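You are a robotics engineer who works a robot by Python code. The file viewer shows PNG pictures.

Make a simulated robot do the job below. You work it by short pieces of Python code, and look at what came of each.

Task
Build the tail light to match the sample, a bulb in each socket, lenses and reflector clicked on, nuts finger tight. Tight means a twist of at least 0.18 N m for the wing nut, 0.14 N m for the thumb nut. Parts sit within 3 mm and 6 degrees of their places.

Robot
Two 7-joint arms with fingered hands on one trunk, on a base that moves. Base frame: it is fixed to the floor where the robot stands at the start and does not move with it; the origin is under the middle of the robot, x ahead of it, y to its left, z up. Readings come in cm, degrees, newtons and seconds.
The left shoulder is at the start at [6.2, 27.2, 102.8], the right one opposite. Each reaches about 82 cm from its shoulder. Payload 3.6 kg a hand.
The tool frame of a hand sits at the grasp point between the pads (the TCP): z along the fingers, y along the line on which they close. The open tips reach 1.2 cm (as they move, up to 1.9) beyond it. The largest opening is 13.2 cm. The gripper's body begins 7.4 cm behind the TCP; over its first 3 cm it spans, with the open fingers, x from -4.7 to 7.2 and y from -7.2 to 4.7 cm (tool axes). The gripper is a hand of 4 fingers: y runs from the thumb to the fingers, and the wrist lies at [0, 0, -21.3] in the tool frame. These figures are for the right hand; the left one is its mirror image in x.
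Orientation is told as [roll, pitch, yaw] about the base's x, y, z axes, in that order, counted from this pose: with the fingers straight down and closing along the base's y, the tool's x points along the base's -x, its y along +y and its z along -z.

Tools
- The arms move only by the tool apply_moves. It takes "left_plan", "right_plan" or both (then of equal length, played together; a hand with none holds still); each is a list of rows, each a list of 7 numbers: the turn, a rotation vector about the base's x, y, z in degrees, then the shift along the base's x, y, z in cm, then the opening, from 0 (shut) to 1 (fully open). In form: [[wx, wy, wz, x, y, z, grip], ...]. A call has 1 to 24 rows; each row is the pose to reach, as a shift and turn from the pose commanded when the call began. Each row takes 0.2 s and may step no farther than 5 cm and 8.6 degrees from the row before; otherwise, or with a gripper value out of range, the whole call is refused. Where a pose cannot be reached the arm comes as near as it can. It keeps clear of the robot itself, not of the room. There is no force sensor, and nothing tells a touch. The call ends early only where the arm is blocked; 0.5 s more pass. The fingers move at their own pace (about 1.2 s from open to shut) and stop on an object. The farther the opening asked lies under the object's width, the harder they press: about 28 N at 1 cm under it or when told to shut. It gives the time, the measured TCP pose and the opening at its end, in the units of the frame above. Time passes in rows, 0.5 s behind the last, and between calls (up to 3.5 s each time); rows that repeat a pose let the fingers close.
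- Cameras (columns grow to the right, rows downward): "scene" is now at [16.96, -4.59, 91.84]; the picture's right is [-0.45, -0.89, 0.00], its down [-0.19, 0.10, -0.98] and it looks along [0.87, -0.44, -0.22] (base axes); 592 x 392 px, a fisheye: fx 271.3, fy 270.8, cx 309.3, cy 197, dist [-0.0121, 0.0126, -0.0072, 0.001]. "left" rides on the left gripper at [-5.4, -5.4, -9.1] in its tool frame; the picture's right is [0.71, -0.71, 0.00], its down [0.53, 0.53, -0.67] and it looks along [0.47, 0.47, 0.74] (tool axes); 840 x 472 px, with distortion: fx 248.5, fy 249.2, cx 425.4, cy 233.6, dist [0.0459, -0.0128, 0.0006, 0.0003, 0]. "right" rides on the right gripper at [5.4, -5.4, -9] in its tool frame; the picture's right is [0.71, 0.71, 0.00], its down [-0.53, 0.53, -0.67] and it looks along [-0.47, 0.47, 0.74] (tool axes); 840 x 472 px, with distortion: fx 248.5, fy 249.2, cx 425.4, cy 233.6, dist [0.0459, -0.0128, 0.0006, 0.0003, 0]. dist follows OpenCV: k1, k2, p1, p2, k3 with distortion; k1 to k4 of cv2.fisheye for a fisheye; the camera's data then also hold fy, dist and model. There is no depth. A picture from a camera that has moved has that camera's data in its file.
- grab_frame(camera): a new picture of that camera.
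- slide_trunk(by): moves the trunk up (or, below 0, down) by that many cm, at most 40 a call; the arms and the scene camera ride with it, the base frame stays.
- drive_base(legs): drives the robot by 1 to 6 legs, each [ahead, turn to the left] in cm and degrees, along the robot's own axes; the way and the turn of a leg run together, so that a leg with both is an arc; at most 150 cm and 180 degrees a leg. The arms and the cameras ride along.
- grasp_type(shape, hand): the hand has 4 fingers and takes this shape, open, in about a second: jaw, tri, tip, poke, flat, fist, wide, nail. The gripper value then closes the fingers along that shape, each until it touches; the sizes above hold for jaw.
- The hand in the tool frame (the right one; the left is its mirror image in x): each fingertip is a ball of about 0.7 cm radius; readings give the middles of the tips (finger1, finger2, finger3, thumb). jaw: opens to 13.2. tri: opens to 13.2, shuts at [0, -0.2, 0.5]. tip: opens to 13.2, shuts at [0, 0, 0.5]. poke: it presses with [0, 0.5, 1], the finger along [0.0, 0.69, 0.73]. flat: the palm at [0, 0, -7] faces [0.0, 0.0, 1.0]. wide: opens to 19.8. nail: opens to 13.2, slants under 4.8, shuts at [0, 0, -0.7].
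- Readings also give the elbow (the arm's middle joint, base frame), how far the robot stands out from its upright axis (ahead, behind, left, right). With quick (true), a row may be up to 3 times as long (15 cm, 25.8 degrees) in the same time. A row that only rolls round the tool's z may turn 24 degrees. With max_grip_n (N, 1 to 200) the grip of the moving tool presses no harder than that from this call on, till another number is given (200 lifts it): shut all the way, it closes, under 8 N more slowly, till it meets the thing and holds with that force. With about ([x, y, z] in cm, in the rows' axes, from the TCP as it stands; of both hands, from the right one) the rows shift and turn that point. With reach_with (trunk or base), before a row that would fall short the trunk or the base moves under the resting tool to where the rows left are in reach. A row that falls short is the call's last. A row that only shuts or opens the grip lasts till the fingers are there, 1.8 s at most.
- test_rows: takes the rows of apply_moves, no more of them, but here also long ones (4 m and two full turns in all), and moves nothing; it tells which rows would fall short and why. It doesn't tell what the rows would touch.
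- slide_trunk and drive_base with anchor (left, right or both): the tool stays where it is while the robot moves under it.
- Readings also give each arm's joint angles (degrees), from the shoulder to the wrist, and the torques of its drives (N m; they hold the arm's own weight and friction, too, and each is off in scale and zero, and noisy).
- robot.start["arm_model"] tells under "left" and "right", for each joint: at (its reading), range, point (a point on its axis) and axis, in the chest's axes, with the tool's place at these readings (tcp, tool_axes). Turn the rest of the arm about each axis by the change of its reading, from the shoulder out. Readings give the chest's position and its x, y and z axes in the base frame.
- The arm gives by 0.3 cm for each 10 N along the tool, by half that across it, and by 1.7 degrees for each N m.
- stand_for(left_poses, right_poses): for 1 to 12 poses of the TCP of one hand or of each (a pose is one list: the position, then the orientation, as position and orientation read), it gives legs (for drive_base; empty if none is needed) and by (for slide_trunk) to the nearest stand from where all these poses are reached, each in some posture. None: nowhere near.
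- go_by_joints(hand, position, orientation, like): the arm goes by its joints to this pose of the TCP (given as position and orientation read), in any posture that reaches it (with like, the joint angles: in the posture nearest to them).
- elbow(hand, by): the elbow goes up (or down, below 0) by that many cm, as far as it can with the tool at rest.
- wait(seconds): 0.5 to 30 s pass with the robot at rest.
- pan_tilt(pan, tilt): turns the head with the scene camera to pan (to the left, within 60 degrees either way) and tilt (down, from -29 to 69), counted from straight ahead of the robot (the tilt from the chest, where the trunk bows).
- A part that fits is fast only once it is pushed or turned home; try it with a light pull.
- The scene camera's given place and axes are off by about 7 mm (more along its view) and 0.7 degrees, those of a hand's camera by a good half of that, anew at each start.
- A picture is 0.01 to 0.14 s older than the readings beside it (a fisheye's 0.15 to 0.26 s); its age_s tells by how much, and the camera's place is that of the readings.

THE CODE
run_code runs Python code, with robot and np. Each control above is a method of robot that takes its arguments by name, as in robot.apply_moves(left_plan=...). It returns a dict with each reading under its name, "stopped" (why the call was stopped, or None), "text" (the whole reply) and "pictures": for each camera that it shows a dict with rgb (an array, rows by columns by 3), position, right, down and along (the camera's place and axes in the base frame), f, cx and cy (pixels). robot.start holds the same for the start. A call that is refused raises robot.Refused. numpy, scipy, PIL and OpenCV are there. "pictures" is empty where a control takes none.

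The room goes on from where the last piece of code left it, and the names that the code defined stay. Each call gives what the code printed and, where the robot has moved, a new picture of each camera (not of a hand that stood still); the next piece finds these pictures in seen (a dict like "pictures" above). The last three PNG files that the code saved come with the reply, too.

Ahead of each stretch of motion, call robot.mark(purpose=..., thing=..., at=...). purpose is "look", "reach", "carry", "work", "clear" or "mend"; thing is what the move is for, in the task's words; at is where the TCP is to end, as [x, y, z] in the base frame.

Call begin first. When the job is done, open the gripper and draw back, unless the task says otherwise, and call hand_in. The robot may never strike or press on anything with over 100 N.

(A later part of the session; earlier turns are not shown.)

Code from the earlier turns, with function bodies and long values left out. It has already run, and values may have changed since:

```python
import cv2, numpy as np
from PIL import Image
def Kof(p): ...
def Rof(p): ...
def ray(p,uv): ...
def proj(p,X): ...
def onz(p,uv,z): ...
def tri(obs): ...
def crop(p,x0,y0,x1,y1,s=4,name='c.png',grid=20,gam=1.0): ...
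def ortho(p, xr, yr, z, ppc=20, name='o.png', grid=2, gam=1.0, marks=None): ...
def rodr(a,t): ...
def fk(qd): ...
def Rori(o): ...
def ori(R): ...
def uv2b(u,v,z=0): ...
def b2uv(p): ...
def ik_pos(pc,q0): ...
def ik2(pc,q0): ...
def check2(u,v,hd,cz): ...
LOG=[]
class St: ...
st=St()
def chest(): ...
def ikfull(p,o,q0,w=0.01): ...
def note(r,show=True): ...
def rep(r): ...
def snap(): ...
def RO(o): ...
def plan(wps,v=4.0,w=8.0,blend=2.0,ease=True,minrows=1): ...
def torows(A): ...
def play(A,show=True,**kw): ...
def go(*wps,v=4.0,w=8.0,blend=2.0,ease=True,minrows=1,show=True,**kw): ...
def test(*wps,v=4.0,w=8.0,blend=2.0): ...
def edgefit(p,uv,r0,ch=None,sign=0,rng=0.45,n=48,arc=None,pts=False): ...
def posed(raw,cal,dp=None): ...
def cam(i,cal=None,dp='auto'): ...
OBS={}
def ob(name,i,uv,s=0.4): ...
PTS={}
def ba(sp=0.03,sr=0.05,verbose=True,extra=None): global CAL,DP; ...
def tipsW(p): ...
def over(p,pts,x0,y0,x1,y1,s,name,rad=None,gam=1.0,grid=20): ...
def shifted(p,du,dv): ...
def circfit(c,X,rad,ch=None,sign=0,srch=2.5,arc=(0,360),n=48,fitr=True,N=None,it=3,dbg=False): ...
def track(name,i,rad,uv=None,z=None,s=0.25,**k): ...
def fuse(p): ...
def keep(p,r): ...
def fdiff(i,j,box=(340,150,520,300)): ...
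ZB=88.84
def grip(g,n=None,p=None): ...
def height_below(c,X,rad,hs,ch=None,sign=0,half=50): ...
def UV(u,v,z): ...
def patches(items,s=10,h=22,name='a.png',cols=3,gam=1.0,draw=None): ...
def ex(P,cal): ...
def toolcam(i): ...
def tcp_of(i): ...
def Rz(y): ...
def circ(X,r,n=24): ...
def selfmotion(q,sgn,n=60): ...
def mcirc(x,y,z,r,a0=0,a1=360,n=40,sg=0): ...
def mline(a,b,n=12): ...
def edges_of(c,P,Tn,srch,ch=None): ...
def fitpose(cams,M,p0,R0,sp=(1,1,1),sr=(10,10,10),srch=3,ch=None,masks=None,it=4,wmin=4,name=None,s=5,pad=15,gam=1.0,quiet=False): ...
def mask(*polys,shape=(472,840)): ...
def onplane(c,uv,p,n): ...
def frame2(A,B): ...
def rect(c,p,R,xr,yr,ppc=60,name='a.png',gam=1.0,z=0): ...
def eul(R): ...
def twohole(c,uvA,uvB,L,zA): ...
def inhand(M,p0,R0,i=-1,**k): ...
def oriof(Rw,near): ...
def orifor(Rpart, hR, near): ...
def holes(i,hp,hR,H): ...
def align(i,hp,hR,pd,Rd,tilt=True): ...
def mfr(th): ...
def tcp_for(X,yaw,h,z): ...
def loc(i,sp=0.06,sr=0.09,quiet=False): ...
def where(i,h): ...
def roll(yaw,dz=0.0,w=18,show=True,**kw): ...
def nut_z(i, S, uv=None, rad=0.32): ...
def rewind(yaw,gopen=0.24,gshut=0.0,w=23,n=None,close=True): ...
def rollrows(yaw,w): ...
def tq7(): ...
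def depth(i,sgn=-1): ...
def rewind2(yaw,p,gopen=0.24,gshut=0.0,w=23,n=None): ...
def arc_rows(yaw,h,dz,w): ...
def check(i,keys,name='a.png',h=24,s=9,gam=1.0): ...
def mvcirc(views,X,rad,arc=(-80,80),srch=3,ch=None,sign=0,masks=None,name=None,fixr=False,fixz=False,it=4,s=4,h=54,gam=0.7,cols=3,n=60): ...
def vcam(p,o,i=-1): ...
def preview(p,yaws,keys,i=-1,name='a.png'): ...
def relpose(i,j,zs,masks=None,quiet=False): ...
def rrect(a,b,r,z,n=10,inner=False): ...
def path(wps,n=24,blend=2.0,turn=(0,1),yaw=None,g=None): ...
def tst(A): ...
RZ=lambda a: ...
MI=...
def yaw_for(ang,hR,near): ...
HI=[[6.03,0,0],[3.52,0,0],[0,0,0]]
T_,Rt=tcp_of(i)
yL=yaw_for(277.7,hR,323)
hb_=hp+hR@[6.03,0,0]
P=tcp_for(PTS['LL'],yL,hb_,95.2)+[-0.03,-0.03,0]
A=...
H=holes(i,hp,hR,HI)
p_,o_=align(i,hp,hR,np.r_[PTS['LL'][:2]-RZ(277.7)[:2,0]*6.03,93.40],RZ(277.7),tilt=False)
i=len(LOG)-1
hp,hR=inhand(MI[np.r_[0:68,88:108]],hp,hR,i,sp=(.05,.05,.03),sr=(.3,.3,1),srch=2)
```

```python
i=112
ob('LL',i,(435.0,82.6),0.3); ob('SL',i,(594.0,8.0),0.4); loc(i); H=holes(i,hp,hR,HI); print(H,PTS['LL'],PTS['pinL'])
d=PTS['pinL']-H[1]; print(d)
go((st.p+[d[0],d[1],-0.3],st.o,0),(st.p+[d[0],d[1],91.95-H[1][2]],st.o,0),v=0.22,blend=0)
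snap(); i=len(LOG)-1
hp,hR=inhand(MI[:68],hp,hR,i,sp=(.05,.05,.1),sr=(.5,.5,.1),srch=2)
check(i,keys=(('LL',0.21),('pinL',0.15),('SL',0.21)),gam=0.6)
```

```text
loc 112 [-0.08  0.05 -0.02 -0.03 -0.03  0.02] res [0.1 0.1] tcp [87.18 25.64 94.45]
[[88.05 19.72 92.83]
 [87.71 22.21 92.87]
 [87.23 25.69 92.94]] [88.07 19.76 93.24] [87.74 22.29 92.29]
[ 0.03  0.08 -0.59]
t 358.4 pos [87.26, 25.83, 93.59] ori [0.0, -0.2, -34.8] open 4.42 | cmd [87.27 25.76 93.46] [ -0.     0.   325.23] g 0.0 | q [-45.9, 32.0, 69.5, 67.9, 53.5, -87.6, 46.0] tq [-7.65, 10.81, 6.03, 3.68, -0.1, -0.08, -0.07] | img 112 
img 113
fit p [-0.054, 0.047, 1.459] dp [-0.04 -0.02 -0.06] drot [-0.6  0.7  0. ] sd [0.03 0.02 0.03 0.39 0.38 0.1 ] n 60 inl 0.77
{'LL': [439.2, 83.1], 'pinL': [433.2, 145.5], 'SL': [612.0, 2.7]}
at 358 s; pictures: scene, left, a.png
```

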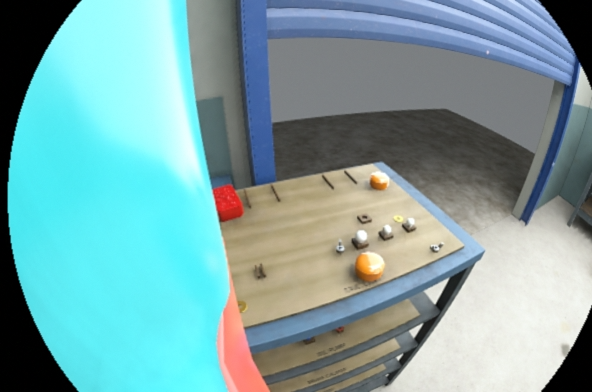

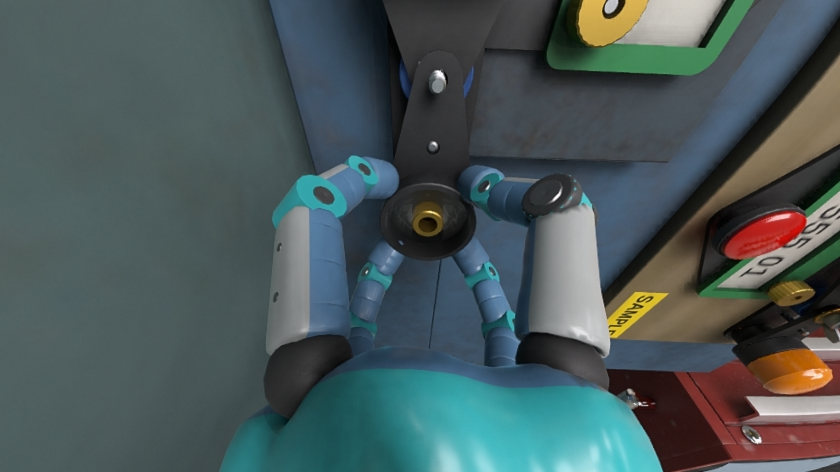

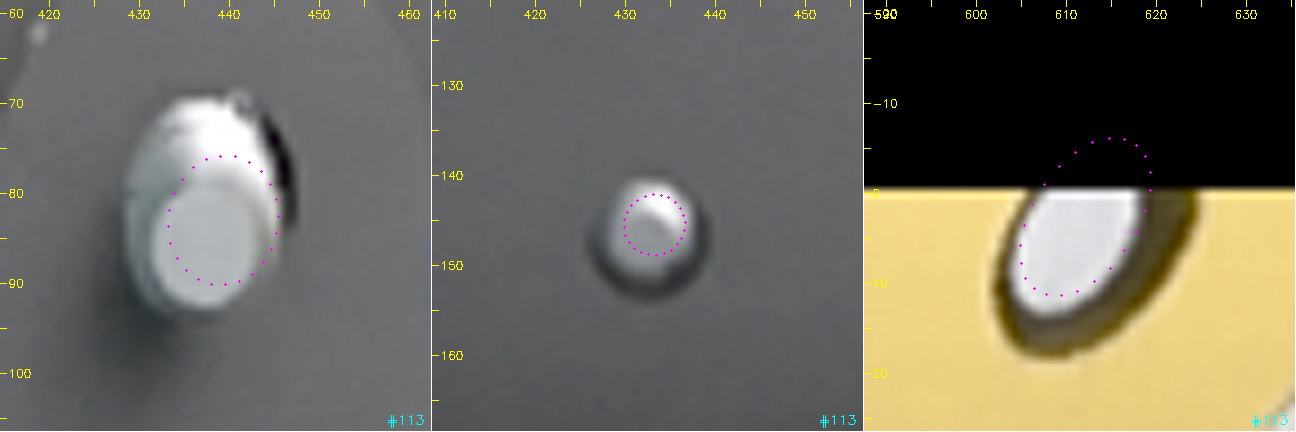

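```python
go((np.r_[st.p[:2]+[0.0,-0.03],92.86],st.o,0),v=0.25)
robot.mark(purpose='clear',thing='indicator housing',at=[87.25,25.7,96.5])
grip(0.44); snap(); i=len(LOG)-1
crop(LOG[i],350,40,510,280,4,'c.png',gam=0.6)
w1,e=tri([(cam(109),(218,130)),(cam(110),(185,151)),(cam(104),(35,268))]); print(w1,e)
w1=mvcirc([109,110,104,105],w1,1.1,arc=(-180,180),ch=[1,0,-1],sign=-1,srch=3,name='a.png',h=40,s=4,cols=4)
w2,e=tri([(cam(96),(464.7,81.7)),(cam(97),(473.5,92)),(cam(62),(173.7,100)),(cam(0),(362,161.5))]); print(w2,e)
w2=mvcirc([96,97,62,0,88,63],w2,1.1,arc=(-180,180),ch=[1,0,-1],sign=-1,srch=3,name='b.png',h=40,s=4,cols=3)
w2h=mvcirc([96,97,62,0,88,63],w2[:3],0.34,arc=(-180,180),ch=[1,0,-1],sign=1,srch=2)
```

```text
t 359.4 pos [87.26, 25.78, 93.01] ori [0.2, -0.1, -34.5] open 4.16 | cmd [87.27 25.73 92.86] [ -0.     0.   325.23] g 0.0 | q [-45.4, 32.1, 69.3, 66.9, 53.2, -86.9, 45.7] tq [-7.46, 9.45, 5.42, 3.52, -0.04, -0.34, -0.21] | img 113 
t 360.7 pos [87.17, 25.8, 92.95] ori [-0.1, 0.0, -34.8] open 5.8 | cmd [87.27 25.73 92.86] [ -0.     0.   325.23] g 0.44 | q [-45.4, 32.0, 69.1, 66.9, 53.2, -86.8, 45.5] tq [-8.36, 10.49, 6.71, 4.49, 0.05, 0.0, 0.0] | img 113 
[[-3.69, 0.01, 0.45], [0.04, 3.54, 0.47], [3.65, 0.03, 0.52], [0.04, -3.6, 0.52]]
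img 114
[ 56.12 -16.66  88.99] [0.02, 0.02, 0.01]
circle [56.092, -16.693, 88.991, 1.083] med 0.31
[ 69.74 -50.12  88.97] [0.04, 0.08, 0.04, 0.08]
circle [69.754, -50.099, 88.859, 1.084] med 0.10
circle [69.748, -50.103, 88.9, 0.332] med 0.01
at 361 s; pictures: scene, left, c.png, a.png, b.png
```

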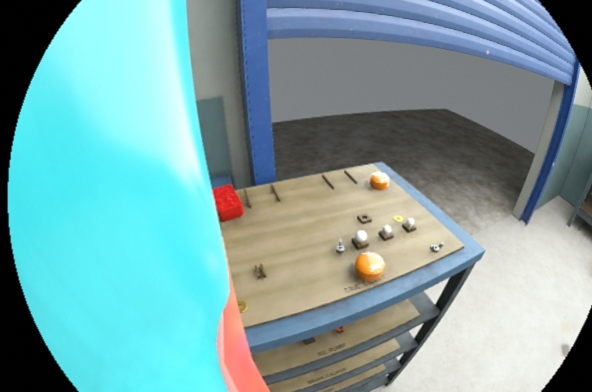

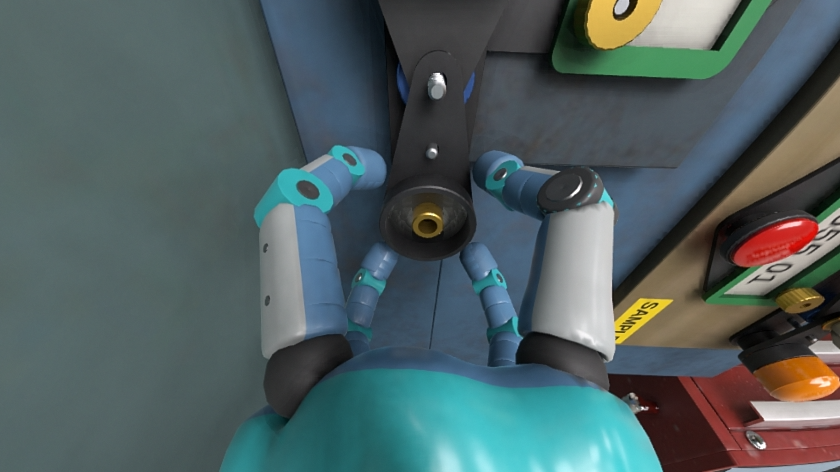

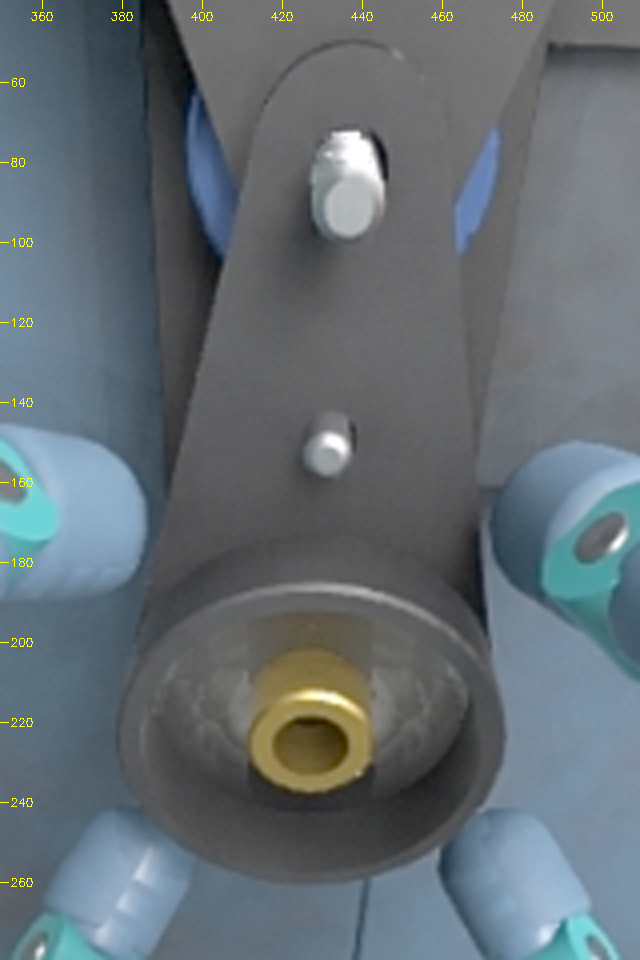

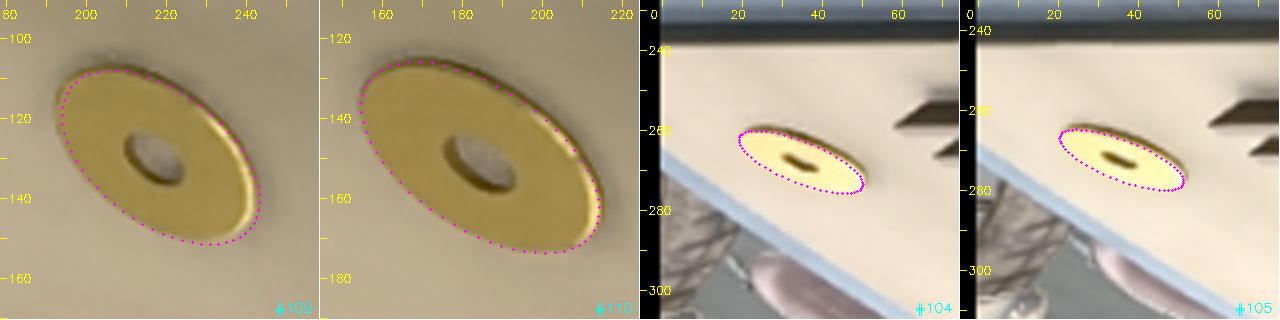

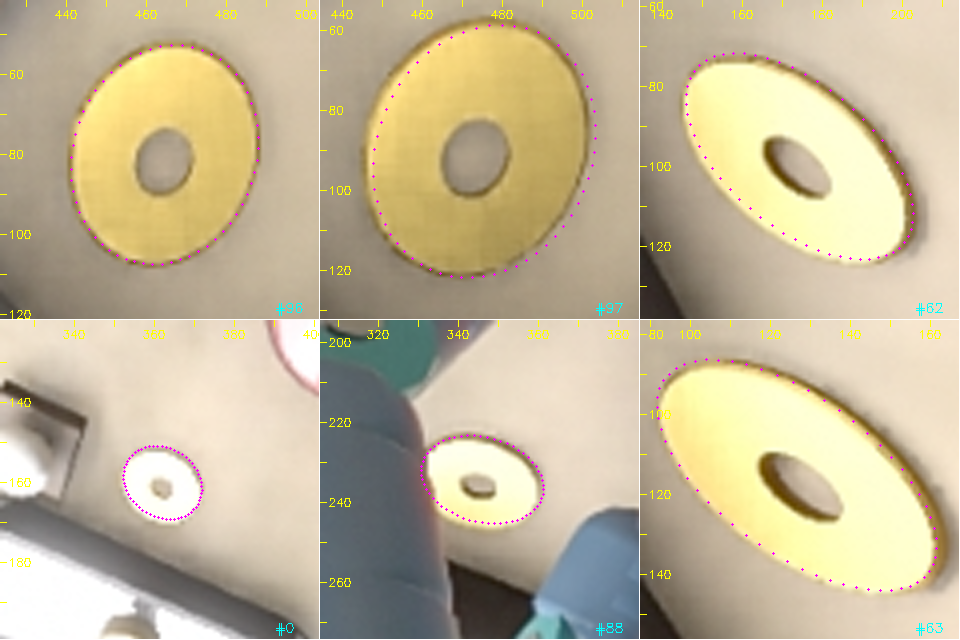

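```python
for j in list(range(28,62)):
    print(j,np.round(LOG[j]['tcp'],2).tolist(),LOG[j]['open'],np.round(LOG[j]['tips'],2).tolist())
Image.fromarray(np.vstack([np.hstack([LOG[j]['rgb'] for j in r]) for r in ((29,33),(36,44))])).save('a.png')
```

```text
28 [69.58, -15.53, 97.1] 13.17 [[-7.33, -0.02, 0.58], [0.02, 7.27, 0.49], [6.91, 0.02, 0.78], [0.0, -7.29, 0.64]]
29 [66.65, -16.9, 92.33] 7.85 [[-9.54, 0.05, -0.95], [0.01, 4.33, 0.57], [9.41, -0.01, -0.68], [-0.03, -4.69, 0.44]]
30 [66.46, -16.94, 90.24] 5.73 [[-8.71, 0.01, -0.21], [-0.01, 3.48, 0.45], [8.5, 0.02, -0.16], [-0.01, -3.45, 0.51]]
31 [66.4, -16.9, 92.54] 5.16 [[-9.66, -0.05, -1.04], [0.05, 3.23, 0.46], [9.56, -0.01, -0.9], [0.03, -3.29, 0.48]]
32 [65.24, -15.85, 90.16] 7.29 [[-9.66, -0.05, -1.04], [0.01, 4.31, 0.55], [9.56, -0.01, -0.9], [-0.07, -4.31, 0.47]]
33 [65.29, -15.87, 90.15] 5.81 [[-8.9, -0.03, -0.29], [-0.04, 3.7, 0.49], [8.8, 0.03, -0.25], [-0.07, -3.54, 0.53]]
34 [65.33, -15.82, 91.19] 5.8 [[-8.69, 0.01, -0.08], [-0.04, 3.7, 0.49], [8.87, -0.05, -0.27], [-0.07, -3.54, 0.53]]
35 [59.54, -17.8, 90.58] 5.8 [[-8.49, -0.03, -0.12], [-0.04, 3.7, 0.49], [8.58, 0.05, -0.12], [-0.07, -3.54, 0.53]]
36 [59.39, -17.87, 90.27] 7.34 [[-9.43, 0.02, -0.72], [0.03, 4.39, 0.48], [9.4, -0.02, -0.76], [-0.02, -4.29, 0.5]]
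37 [61.68, -17.56, 91.58] 10.81 [[-5.89, 0.0, 0.48], [0.08, 5.78, 0.48], [5.97, 0.01, 0.6], [0.02, -6.12, 0.58]]
38 [61.73, -17.7, 90.23] 8.76 [[-4.87, -0.02, 0.52], [-0.02, 4.96, 0.56], [5.1, 0.04, 0.5], [0.01, -5.19, 0.62]]
39 [62.29, -17.68, 92.32] 8.91 [[-5.09, 0.03, 0.55], [-0.04, 5.03, 0.53], [5.17, 0.0, 0.49], [0.03, -5.37, 0.52]]
40 [81.39, 10.82, 94.34] 8.76 [[-4.96, 0.1, 0.52], [-0.01, 5.13, 0.5], [5.05, 0.03, 0.54], [0.0, -5.11, 0.44]]
41 [72.53, -10.13, 98.24] 13.17 [[-7.25, 0.03, 0.56], [-0.01, 7.32, 0.55], [7.28, -0.04, 0.51], [-0.06, -7.28, 0.5]]
42 [69.25, -11.83, 92.36] 7.96 [[-9.48, -0.1, -0.73], [0.04, 4.43, 0.46], [9.41, 0.04, -0.81], [-0.03, -4.95, 0.48]]
43 [69.28, -12.09, 89.91] 7.14 [[-9.32, 0.02, -0.66], [-0.01, 4.21, 0.47], [9.64, 0.02, -1.03], [0.02, -4.31, 0.5]]
44 [69.35, -12.06, 89.66] 5.89 [[-8.72, -0.03, -0.37], [0.02, 3.47, 0.5], [8.82, -0.02, -0.31], [-0.06, -3.57, 0.58]]
45 [69.4, -12.02, 91.96] 5.85 [[-8.31, 0.07, -0.04], [0.02, 3.47, 0.5], [8.34, 0.02, -0.02], [-0.06, -3.57, 0.58]]
46 [69.4, -12.02, 91.96] 5.85 [[-8.31, 0.07, -0.04], [0.02, 3.47, 0.5], [8.34, 0.02, -0.02], [-0.06, -3.57, 0.58]]
47 [69.39, -12.03, 91.98] 5.85 [[-8.31, 0.07, -0.04], [0.02, 3.47, 0.5], [8.34, 0.02, -0.02], [-0.06, -3.57, 0.58]]
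48 [81.55, 10.84, 93.56] 5.85 [[-8.31, 0.07, -0.04], [0.02, 3.47, 0.5], [8.34, 0.02, -0.02], [-0.06, -3.57, 0.58]]
49 [81.59, 10.75, 92.44] 5.85 [[-8.31, 0.07, -0.04], [0.02, 3.47, 0.5], [8.34, 0.02, -0.02], [-0.06, -3.57, 0.58]]
50 [81.6, 10.81, 91.88] 5.85 [[-8.31, 0.07, -0.04], [0.02, 3.47, 0.5], [8.34, 0.02, -0.02], [-0.06, -3.57, 0.58]]
51 [81.62, 10.85, 91.64] 6.84 [[-9.47, 0.01, -0.77], [-0.01, 4.12, 0.46], [9.16, 0.03, -0.53], [0.05, -4.1, 0.53]]
52 [81.62, 10.64, 96.08] 6.84 [[-9.45, -0.03, -0.72], [-0.01, 4.12, 0.46], [9.16, 0.03, -0.53], [0.05, -4.1, 0.53]]
53 [77.8, -24.97, 92.53] 8.09 [[-9.35, -0.09, -0.77], [-0.06, 4.71, 0.47], [9.16, 0.03, -0.53], [0.07, -4.7, 0.51]]
54 [77.88, -25.19, 89.96] 7.91 [[-9.4, -0.07, -0.7], [0.01, 4.56, 0.53], [9.29, 0.03, -0.71], [0.07, -4.7, 0.51]]
55 [77.86, -25.1, 90.07] 6.32 [[-8.62, -0.04, -0.15], [-0.02, 3.96, 0.46], [8.88, -0.03, -0.29], [-0.05, -3.68, 0.46]]
56 [77.79, -25.21, 92.07] 6.43 [[-8.62, -0.04, -0.15], [-0.02, 3.96, 0.46], [8.35, -0.05, -0.07], [0.05, -3.82, 0.48]]
57 [81.33, 10.76, 93.55] 6.42 [[-8.65, -0.01, -0.24], [-0.02, 3.96, 0.46], [8.35, -0.05, -0.07], [0.05, -3.82, 0.48]]
58 [81.35, 10.93, 92.68] 6.42 [[-8.65, -0.01, -0.24], [-0.02, 3.96, 0.46], [8.35, -0.05, -0.07], [0.05, -3.82, 0.48]]
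59 [81.48, 10.73, 92.13] 6.42 [[-8.81, 0.0, -0.19], [-0.02, 3.96, 0.46], [8.35, -0.05, -0.07], [0.05, -3.82, 0.48]]
60 [81.48, 10.75, 91.53] 7.15 [[-9.3, -0.04, -0.63], [0.03, 4.21, 0.46], [9.14, 0.0, -0.52], [-0.02, -4.15, 0.51]]
61 [81.41, 10.71, 96.02] 7.3 [[-9.52, 0.04, -0.78], [0.03, 4.21, 0.46], [9.52, 0.09, -0.78], [0.0, -4.47, 0.46]]
at 361 s; pictures: a.png
```

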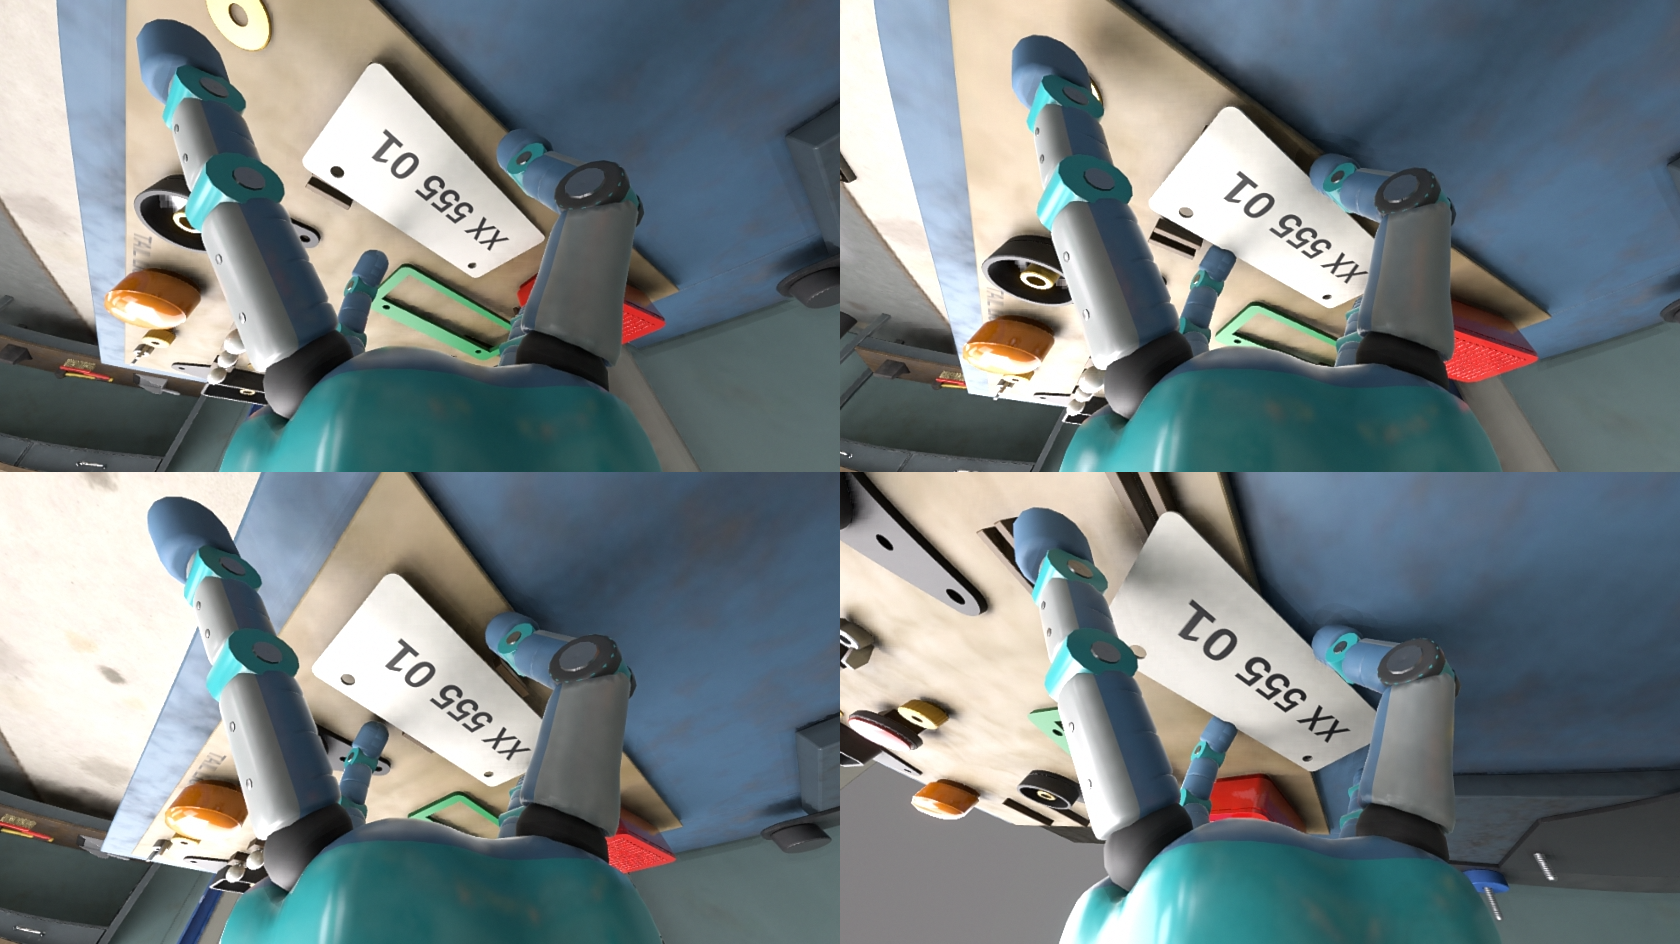

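```python
w1=np.array([56.10,-16.68,ZB]); w2=np.array([69.75,-50.10,ZB])
A=path([([87.27,25.73,96.3],0.44),([82,14,97.5],0.45),([62,-12,94.5],0.45),([56.1,-16.68,92.0],0.45)],17,blend=1.5,turn=(1,-1),yaw=245.7)
print(robot.test_rows(left_plan=torows(A+[np.r_[56.1,-16.68,88.8,0,0,245.7,0.3]]))['text'])
for z in (88.8,92,94): print(ikfull([56.1,-16.68,z],[0,0,245.7],[2,51,-36,131,41,-95,90]))
```

```text
rows 17 max step 3.7 cm 5.3 deg
left hand would fall short: row 14, 15 (row 14: joint 4 at its end (1 is at the shoulder); short by 2.5 cm and 4.0 degrees; another posture of the arm reaches the last pose; with reach_with the robot looks for a place from which the rows are in reach)
left fingertips at the last pose, as now bent (base frame): [[54.6, -20.0, 88.3], [59.3, -18.1, 88.3], [57.6, -13.4, 88.3], [52.8, -15.2, 88.3]]
(array([-11.6,  62.5, -47.9, 137.6,  26.9, -78.8, 110.3]), np.float64(0.0), array([ 74.7,   4. , 118.2]))
(array([ -5.6,  68.8, -52.3, 143.8,  30.1, -79.7, 117.1]), np.float64(0.0), array([ 77. ,   1.9, 120.9]))
(array([ -34.6,    1.5,   -0.6,  144. ,    4.1, -111.4,   42.5]), np.float64(0.76), array([ 45.2,   8.4, 107. ]))
at 361 s; pictures: scene
```

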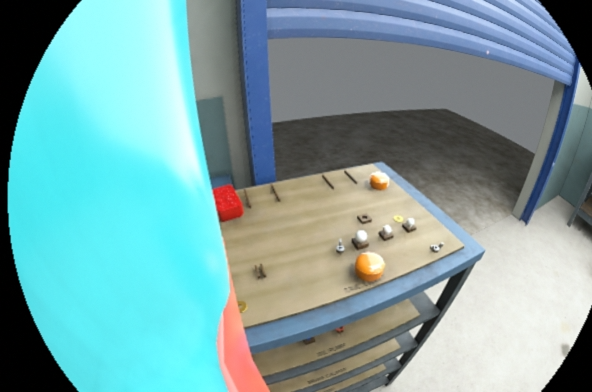

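```python
robot.mark(purpose='reach',thing='washer',at=[56.1,-16.68,88.85])
A=path([([87.27,25.73,96.3],0.44),([82,14,97.5],0.45),([69,-13,94.3],0.6)],14,blend=1.5,turn=(1,-1),yaw=245.7)
assert tst(A); play(A)
note(robot.grasp_type(shape='nail',hand='left')); st.g=1.0; print(st.r['left_fingertips'])
A=path([([65.5,-14.3,93.4],0.25),([61,-15.7,92.3],0.25),([57.5,-16.4,91.2],0.25),([56.1,-16.68,90.3],0.25)],10,blend=1.0,turn=(0,0),yaw=245.7)
print(np.round(A,2)[:,[0,1,2,6]]); tst(A)
```

```text
rows 14 max step 3.7 cm 6.6 deg
every row is in reach
t 364.0 pos [68.9, -13.06, 94.42] ori [-0.2, -0.2, -114.5] open 7.83 | cmd [ 69.  -13.   94.3] [ -0.    0.  245.7] g 0.6 | q [-37.3, 30.7, 17.4, 135.2, 39.0, -100.6, 50.2] tq [-2.27, 5.77, 4.79, 4.99, 0.04, 0.07, 0.0] | img 114 
t 364.9 pos [68.92, -13.04, 94.41] ori [-0.2, -0.2, -114.4] open 13.01 | cmd [ 69.  -13.   94.3] [ -0.    0.  245.7] g 0.6 | q [-37.4, 30.6, 17.5, 135.2, 39.1, -100.5, 50.1] tq [-2.61, 5.93, 4.88, 5.41, 0.07, 0.05, -0.02] | img 114 
[[-9.23, -0.03, -0.53], [-0.02, 7.15, 0.49], [9.01, 0.06, -0.52], [-0.01, -7.18, 0.47]]
rows 10 max step 1.6 cm 0.0 deg
[[ 68.11 -13.33  94.07   0.81]
 [ 66.62 -13.88  93.69   0.49]
 [ 65.13 -14.41  93.31   0.27]
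 [ 63.61 -14.89  92.94   0.25]
 [ 62.1  -15.36  92.57   0.25]
 [ 60.58 -15.78  92.16   0.25]
 [ 59.05 -16.09  91.69   0.25]
 [ 57.55 -16.39  91.15   0.25]
 [ 56.57 -16.59  90.6    0.25]
 [ 56.1  -16.68  90.3    0.25]]
every row is in reach
at 365 s; pictures: scene, left
```

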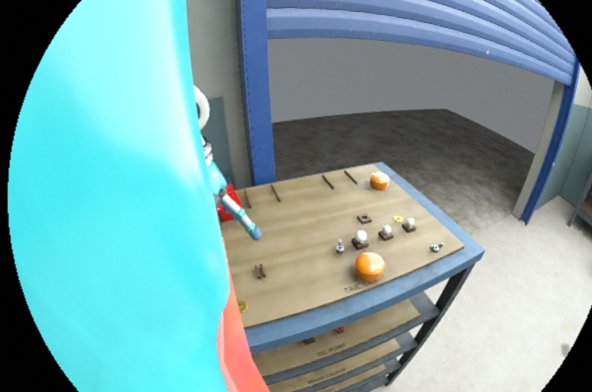

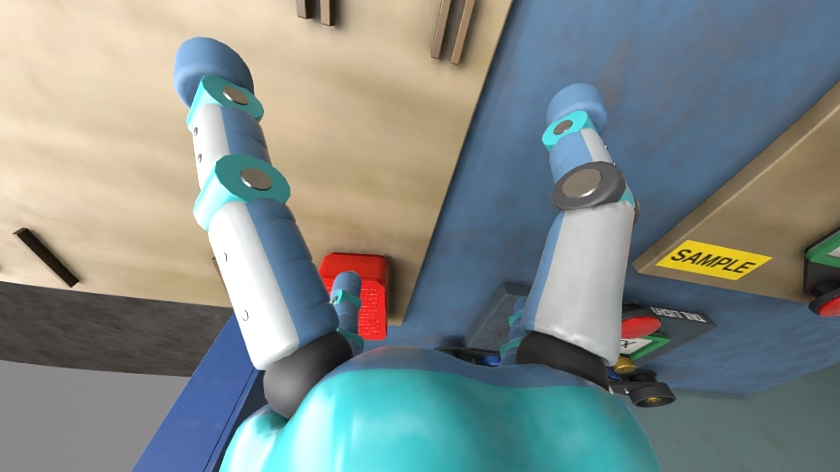

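```python
play(A); print(st.r['left_fingertips'])
snap(); i=len(LOG)-1
a=mvcirc([i],[56.1,-16.68,88.99],0.335,arc=(-180,180),ch=[1,0,-1],sign=1,srch=4,fixz=True,name='a.png',h=70,s=6,cols=1)
print(tcp_of(i)[0])
```

```text
t 367.4 pos [56.12, -16.74, 90.34] ori [-0.2, -0.2, -114.4] open 3.33 | cmd [ 56.1  -16.68  90.3 ] [ -0.    0.  245.7] g 0.25 | q [-35.7, 19.8, -9.9, 139.4, 13.8, -100.5, 61.6] tq [-2.48, 2.34, 2.02, 6.04, 0.02, 0.16, -0.08] | img 114 
[[-9.64, 0.08, -0.96], [0.08, 2.25, -0.81], [9.63, -0.01, -0.89], [0.05, -2.45, -0.56]]
img 115
circle [55.993, -16.763, 88.99, 0.315] med 0.10
[ 56.07 -16.71  90.33]
at 367 s; pictures: scene, left, a.png
```

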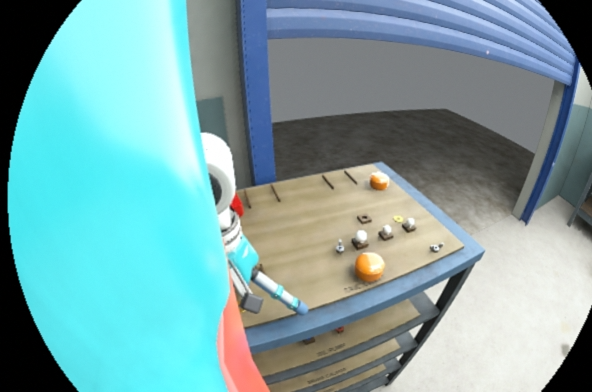

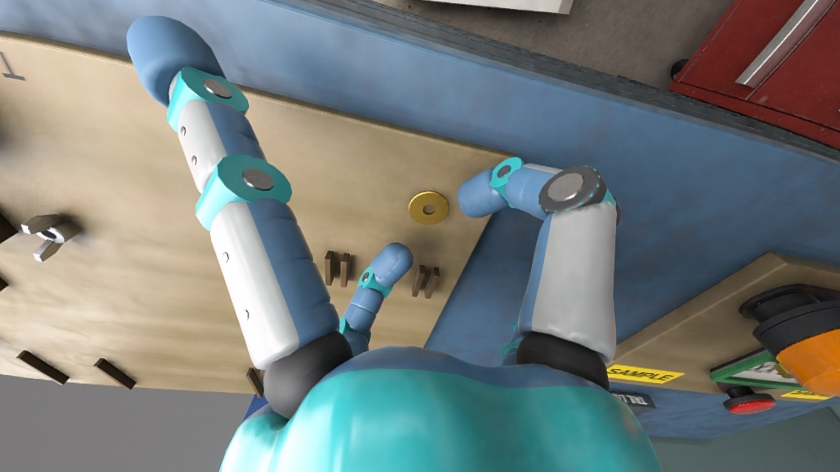

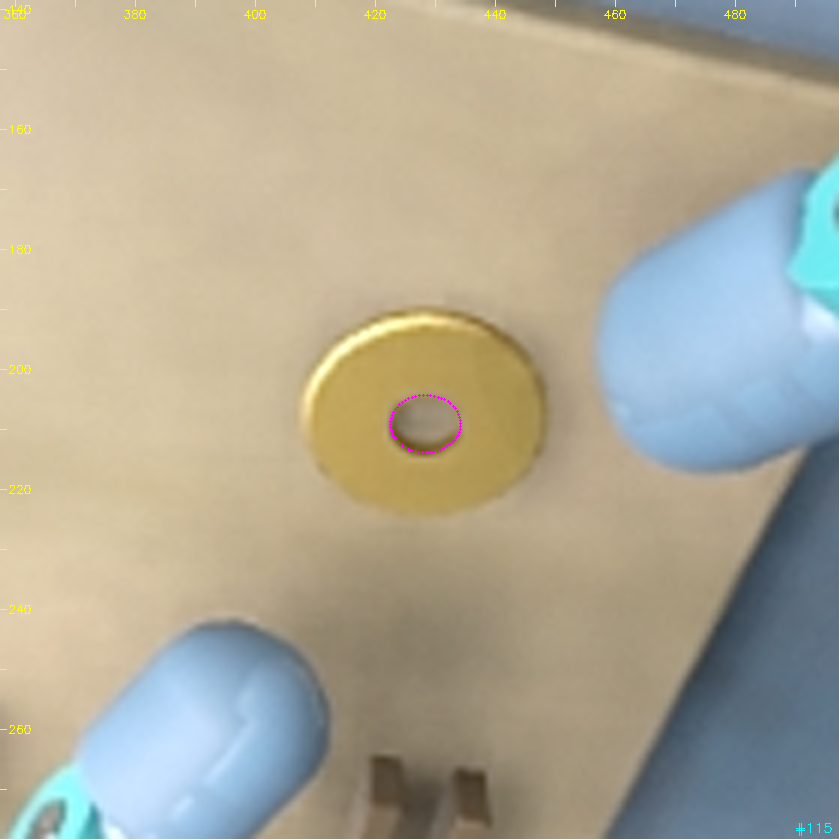

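```python
c=cam(115); print(onz(c,[(518,161),(300,108),(440,320)],ZB))
Tt=np.array([55.99,-16.76,ZB]); pts=[Tt+Rz(245.7)@[0,-2.45,0],Tt+Rz(245.7)@[0,2.25,0],Tt+Rz(245.7)@[-9.6,0,0],Tt+Rz(245.7)@[9.6,0,0]]; print(np.round(pts,1))
ortho(cam(110),(50,64),(-28,-10),ZB,ppc=45,name='a.png',marks=pts,grid=1)
```

```text
[[ 52.05 -13.8   88.84]
 [ 53.29 -23.39  88.84]
 [ 66.44 -11.65  88.84]]
[[ 53.8 -15.8  88.8]
 [ 58.  -17.7  88.8]
 [ 52.  -25.5  88.8]
 [ 59.9  -8.   88.8]]
at 367 s; pictures: a.png
```

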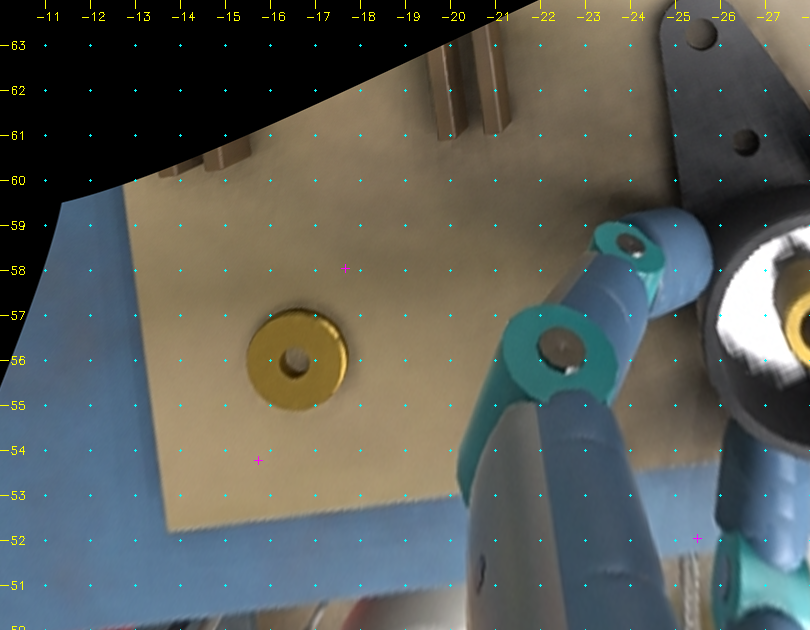

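```python
go((np.r_[st.p[:2]+[-0.07,-0.04],89.25],245.7,0.25),(np.r_[st.p[:2]+[-0.07,-0.04],88.72],245.7,0.25),v=0.5,blend=0)
print(st.r['left_fingertips']); snap(); i=len(LOG)-1
T_,Rt=tcp_of(i); a=mvcirc([toolcam(i)],[0,0,T_[2]-88.99],0.32,arc=(-180,180),ch=[1,0,-1],sign=1,srch=4,fixz=True)
patches([(i,(428,225))],h=60,s=6,cols=1)
```

```text
t 368.9 pos [56.04, -16.61, 88.72] ori [-0.2, -0.2, -114.4] open 3.26 | cmd [ 56.03 -16.72  88.72] [  0.    0.  245.7] g 0.25 | q [-36.0, 19.5, -10.7, 136.5, 12.8, -97.4, 61.2] tq [-1.91, 2.56, 2.23, 6.0, 0.09, 0.14, -0.07] | img 115 
[[-9.56, -0.02, -0.79], [0.03, 2.3, -0.7], [9.52, 0.04, -0.87], [-0.07, -2.34, -0.71]]
img 116
circle [-0.065, 0.002, -0.241, 0.307] med 0.10
at 369 s; pictures: scene, left, a.png
```

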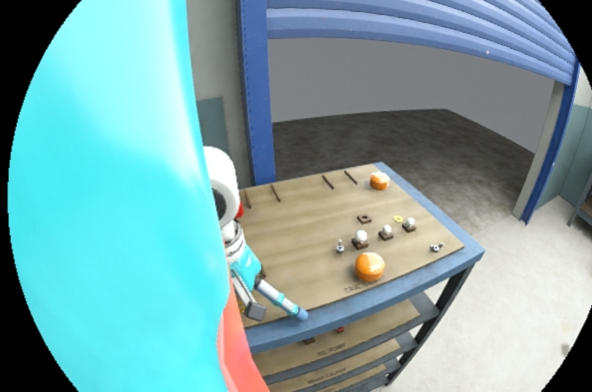

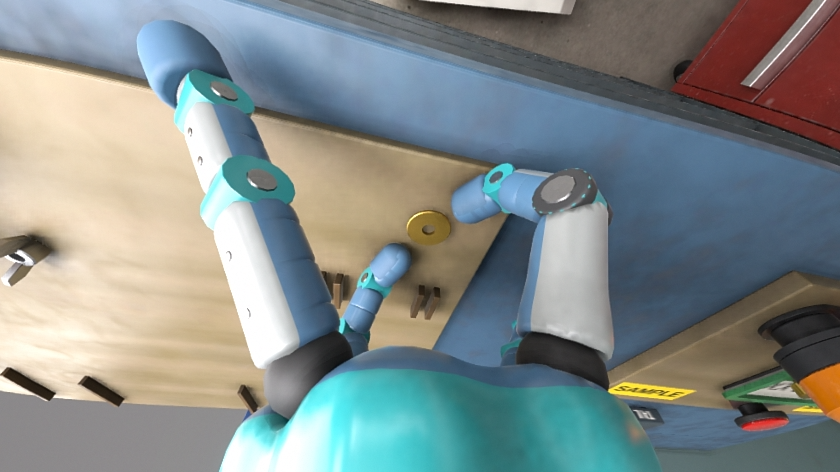

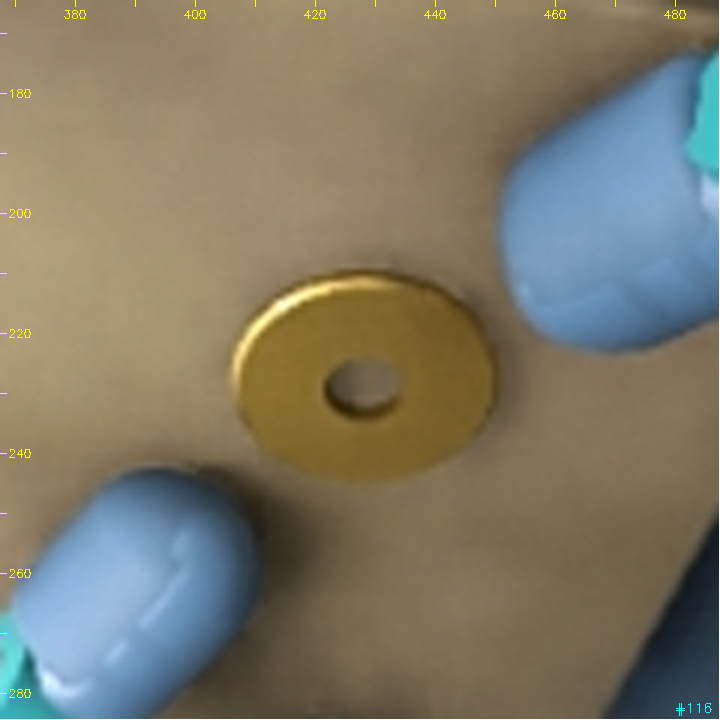

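```python
for j in (115,116):
    a=mvcirc([j],[56.0,-16.73,88.97],1.08,arc=(-180,180),ch=[1,0,-1.5],sign=-1,srch=3,fixz=True)
a=mvcirc([115,116,109,110],[56.0,-16.73,88.97],1.08,arc=(-180,180),ch=[1,0,-1.5],sign=-1,srch=3,name='a.png',h=36,s=5,cols=4)
print(LOG[116]['t'],LOG[116]['age_s'],LOG[116]['raw'] if not isinstance(LOG[116]['raw'],dict) else '')
```

```text
circle [56.014, -16.727, 88.97, 1.064] med 0.18
circle [55.954, -16.75, 88.97, 1.121] med 0.10
circle [56.048, -16.636, 88.879, 1.125] med 0.39
368.9 0.103
at 369 s; pictures: a.png
```

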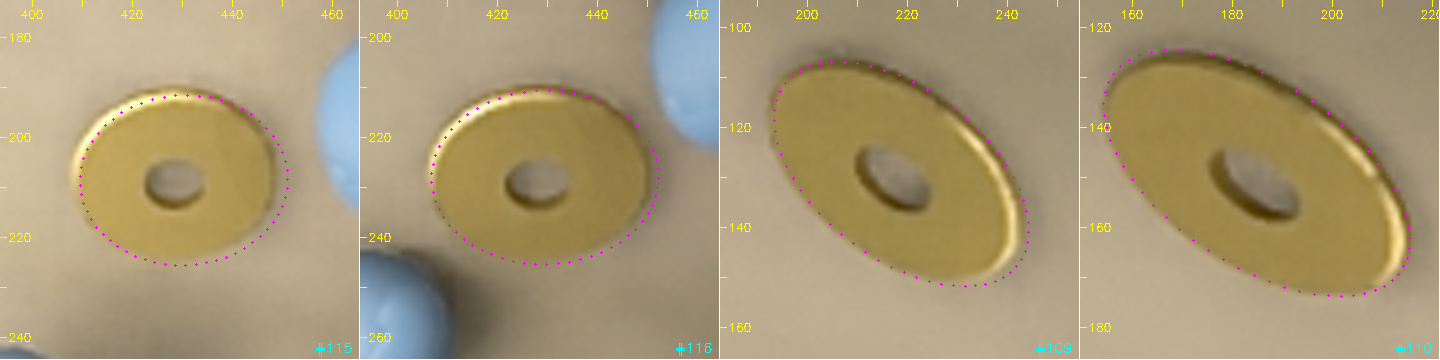

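```python
go((st.p+[0.0,-0.03,-0.15],245.7,0.25),v=0.5); print(st.r['left_fingertips'])
grip(0.0,5); snap(); i=len(LOG)-1
patches([(i,(428,225))],h=60,s=6,cols=1)
```

```text
t 369.4 pos [56.01, -16.74, 88.82] ori [-0.1, -0.3, -114.4] open 3.32 | cmd [ 56.03 -16.75  88.57] [  0.    0.  245.7] g 0.25 | q [-35.8, 19.5, -10.7, 136.3, 12.8, -97.3, 61.2] tq [-2.2, 2.23, 1.81, 5.43, 0.08, 0.2, -0.05] | img 116 
[[-9.56, -0.02, -0.79], [0.03, 2.3, -0.7], [9.52, 0.04, -0.87], [-0.07, -2.34, -0.71]]
t 370.1 pos [55.99, -16.77, 88.82] ori [-0.2, -0.3, -114.4] open 2.28 | cmd [ 56.03 -16.75  88.57] [  0.    0.  245.7] g 0.0 | q [-35.8, 19.4, -10.7, 136.3, 12.9, -97.3, 61.1] tq [-2.55, 2.71, 1.81, 5.45, 0.06, -0.03, -0.02] | img 116 
[[-9.56, -0.02, -0.79], [-0.04, 1.85, -0.71], [9.47, 0.0, -0.75], [0.04, -1.74, -0.65]]
img 117
at 370 s; pictures: scene, left, a.png
```

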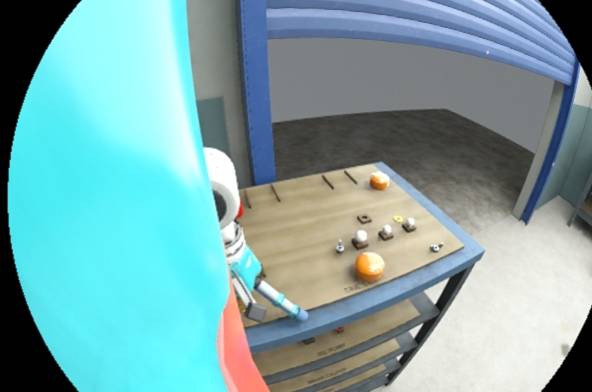

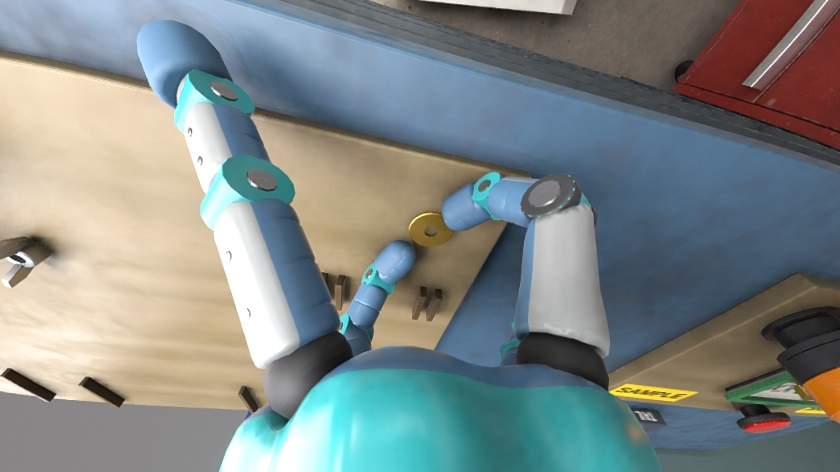

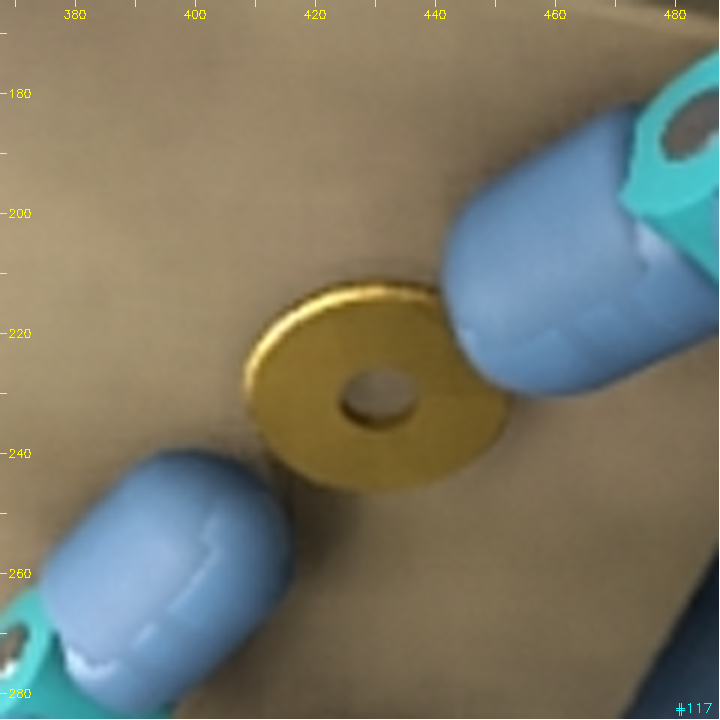

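```python
snap(); i0=len(LOG)-1
robot.mark(purpose='carry',thing='washer',at=[88.07,19.76,92.9])
play([np.r_[st.p+[0,0,z],st.o,0] for z in (0.5,1.3,1.9)]); print(st.r['left_fingertips'])
snap(); i=len(LOG)-1
patches([(i0,(428,225)),(i,(428,225))],h=55,s=6,cols=2)
```

```text
img 118
t 371.1 pos [56.0, -16.64, 90.46] ori [-0.2, -0.3, -114.4] open 1.55 | cmd [ 56.03 -16.75  90.47] [  0.    0.  245.7] g 0.0 | q [-35.6, 19.5, -10.1, 139.7, 13.5, -100.9, 61.7] tq [-2.72, 3.28, 2.06, 6.38, 0.02, 0.0, -0.01] | img 118 
[[-8.82, -0.05, -0.32], [0.04, 1.53, -0.64], [8.84, -0.01, -0.19], [-0.03, -1.54, -0.58]]
img 119
at 371 s; pictures: scene, left, a.png
```

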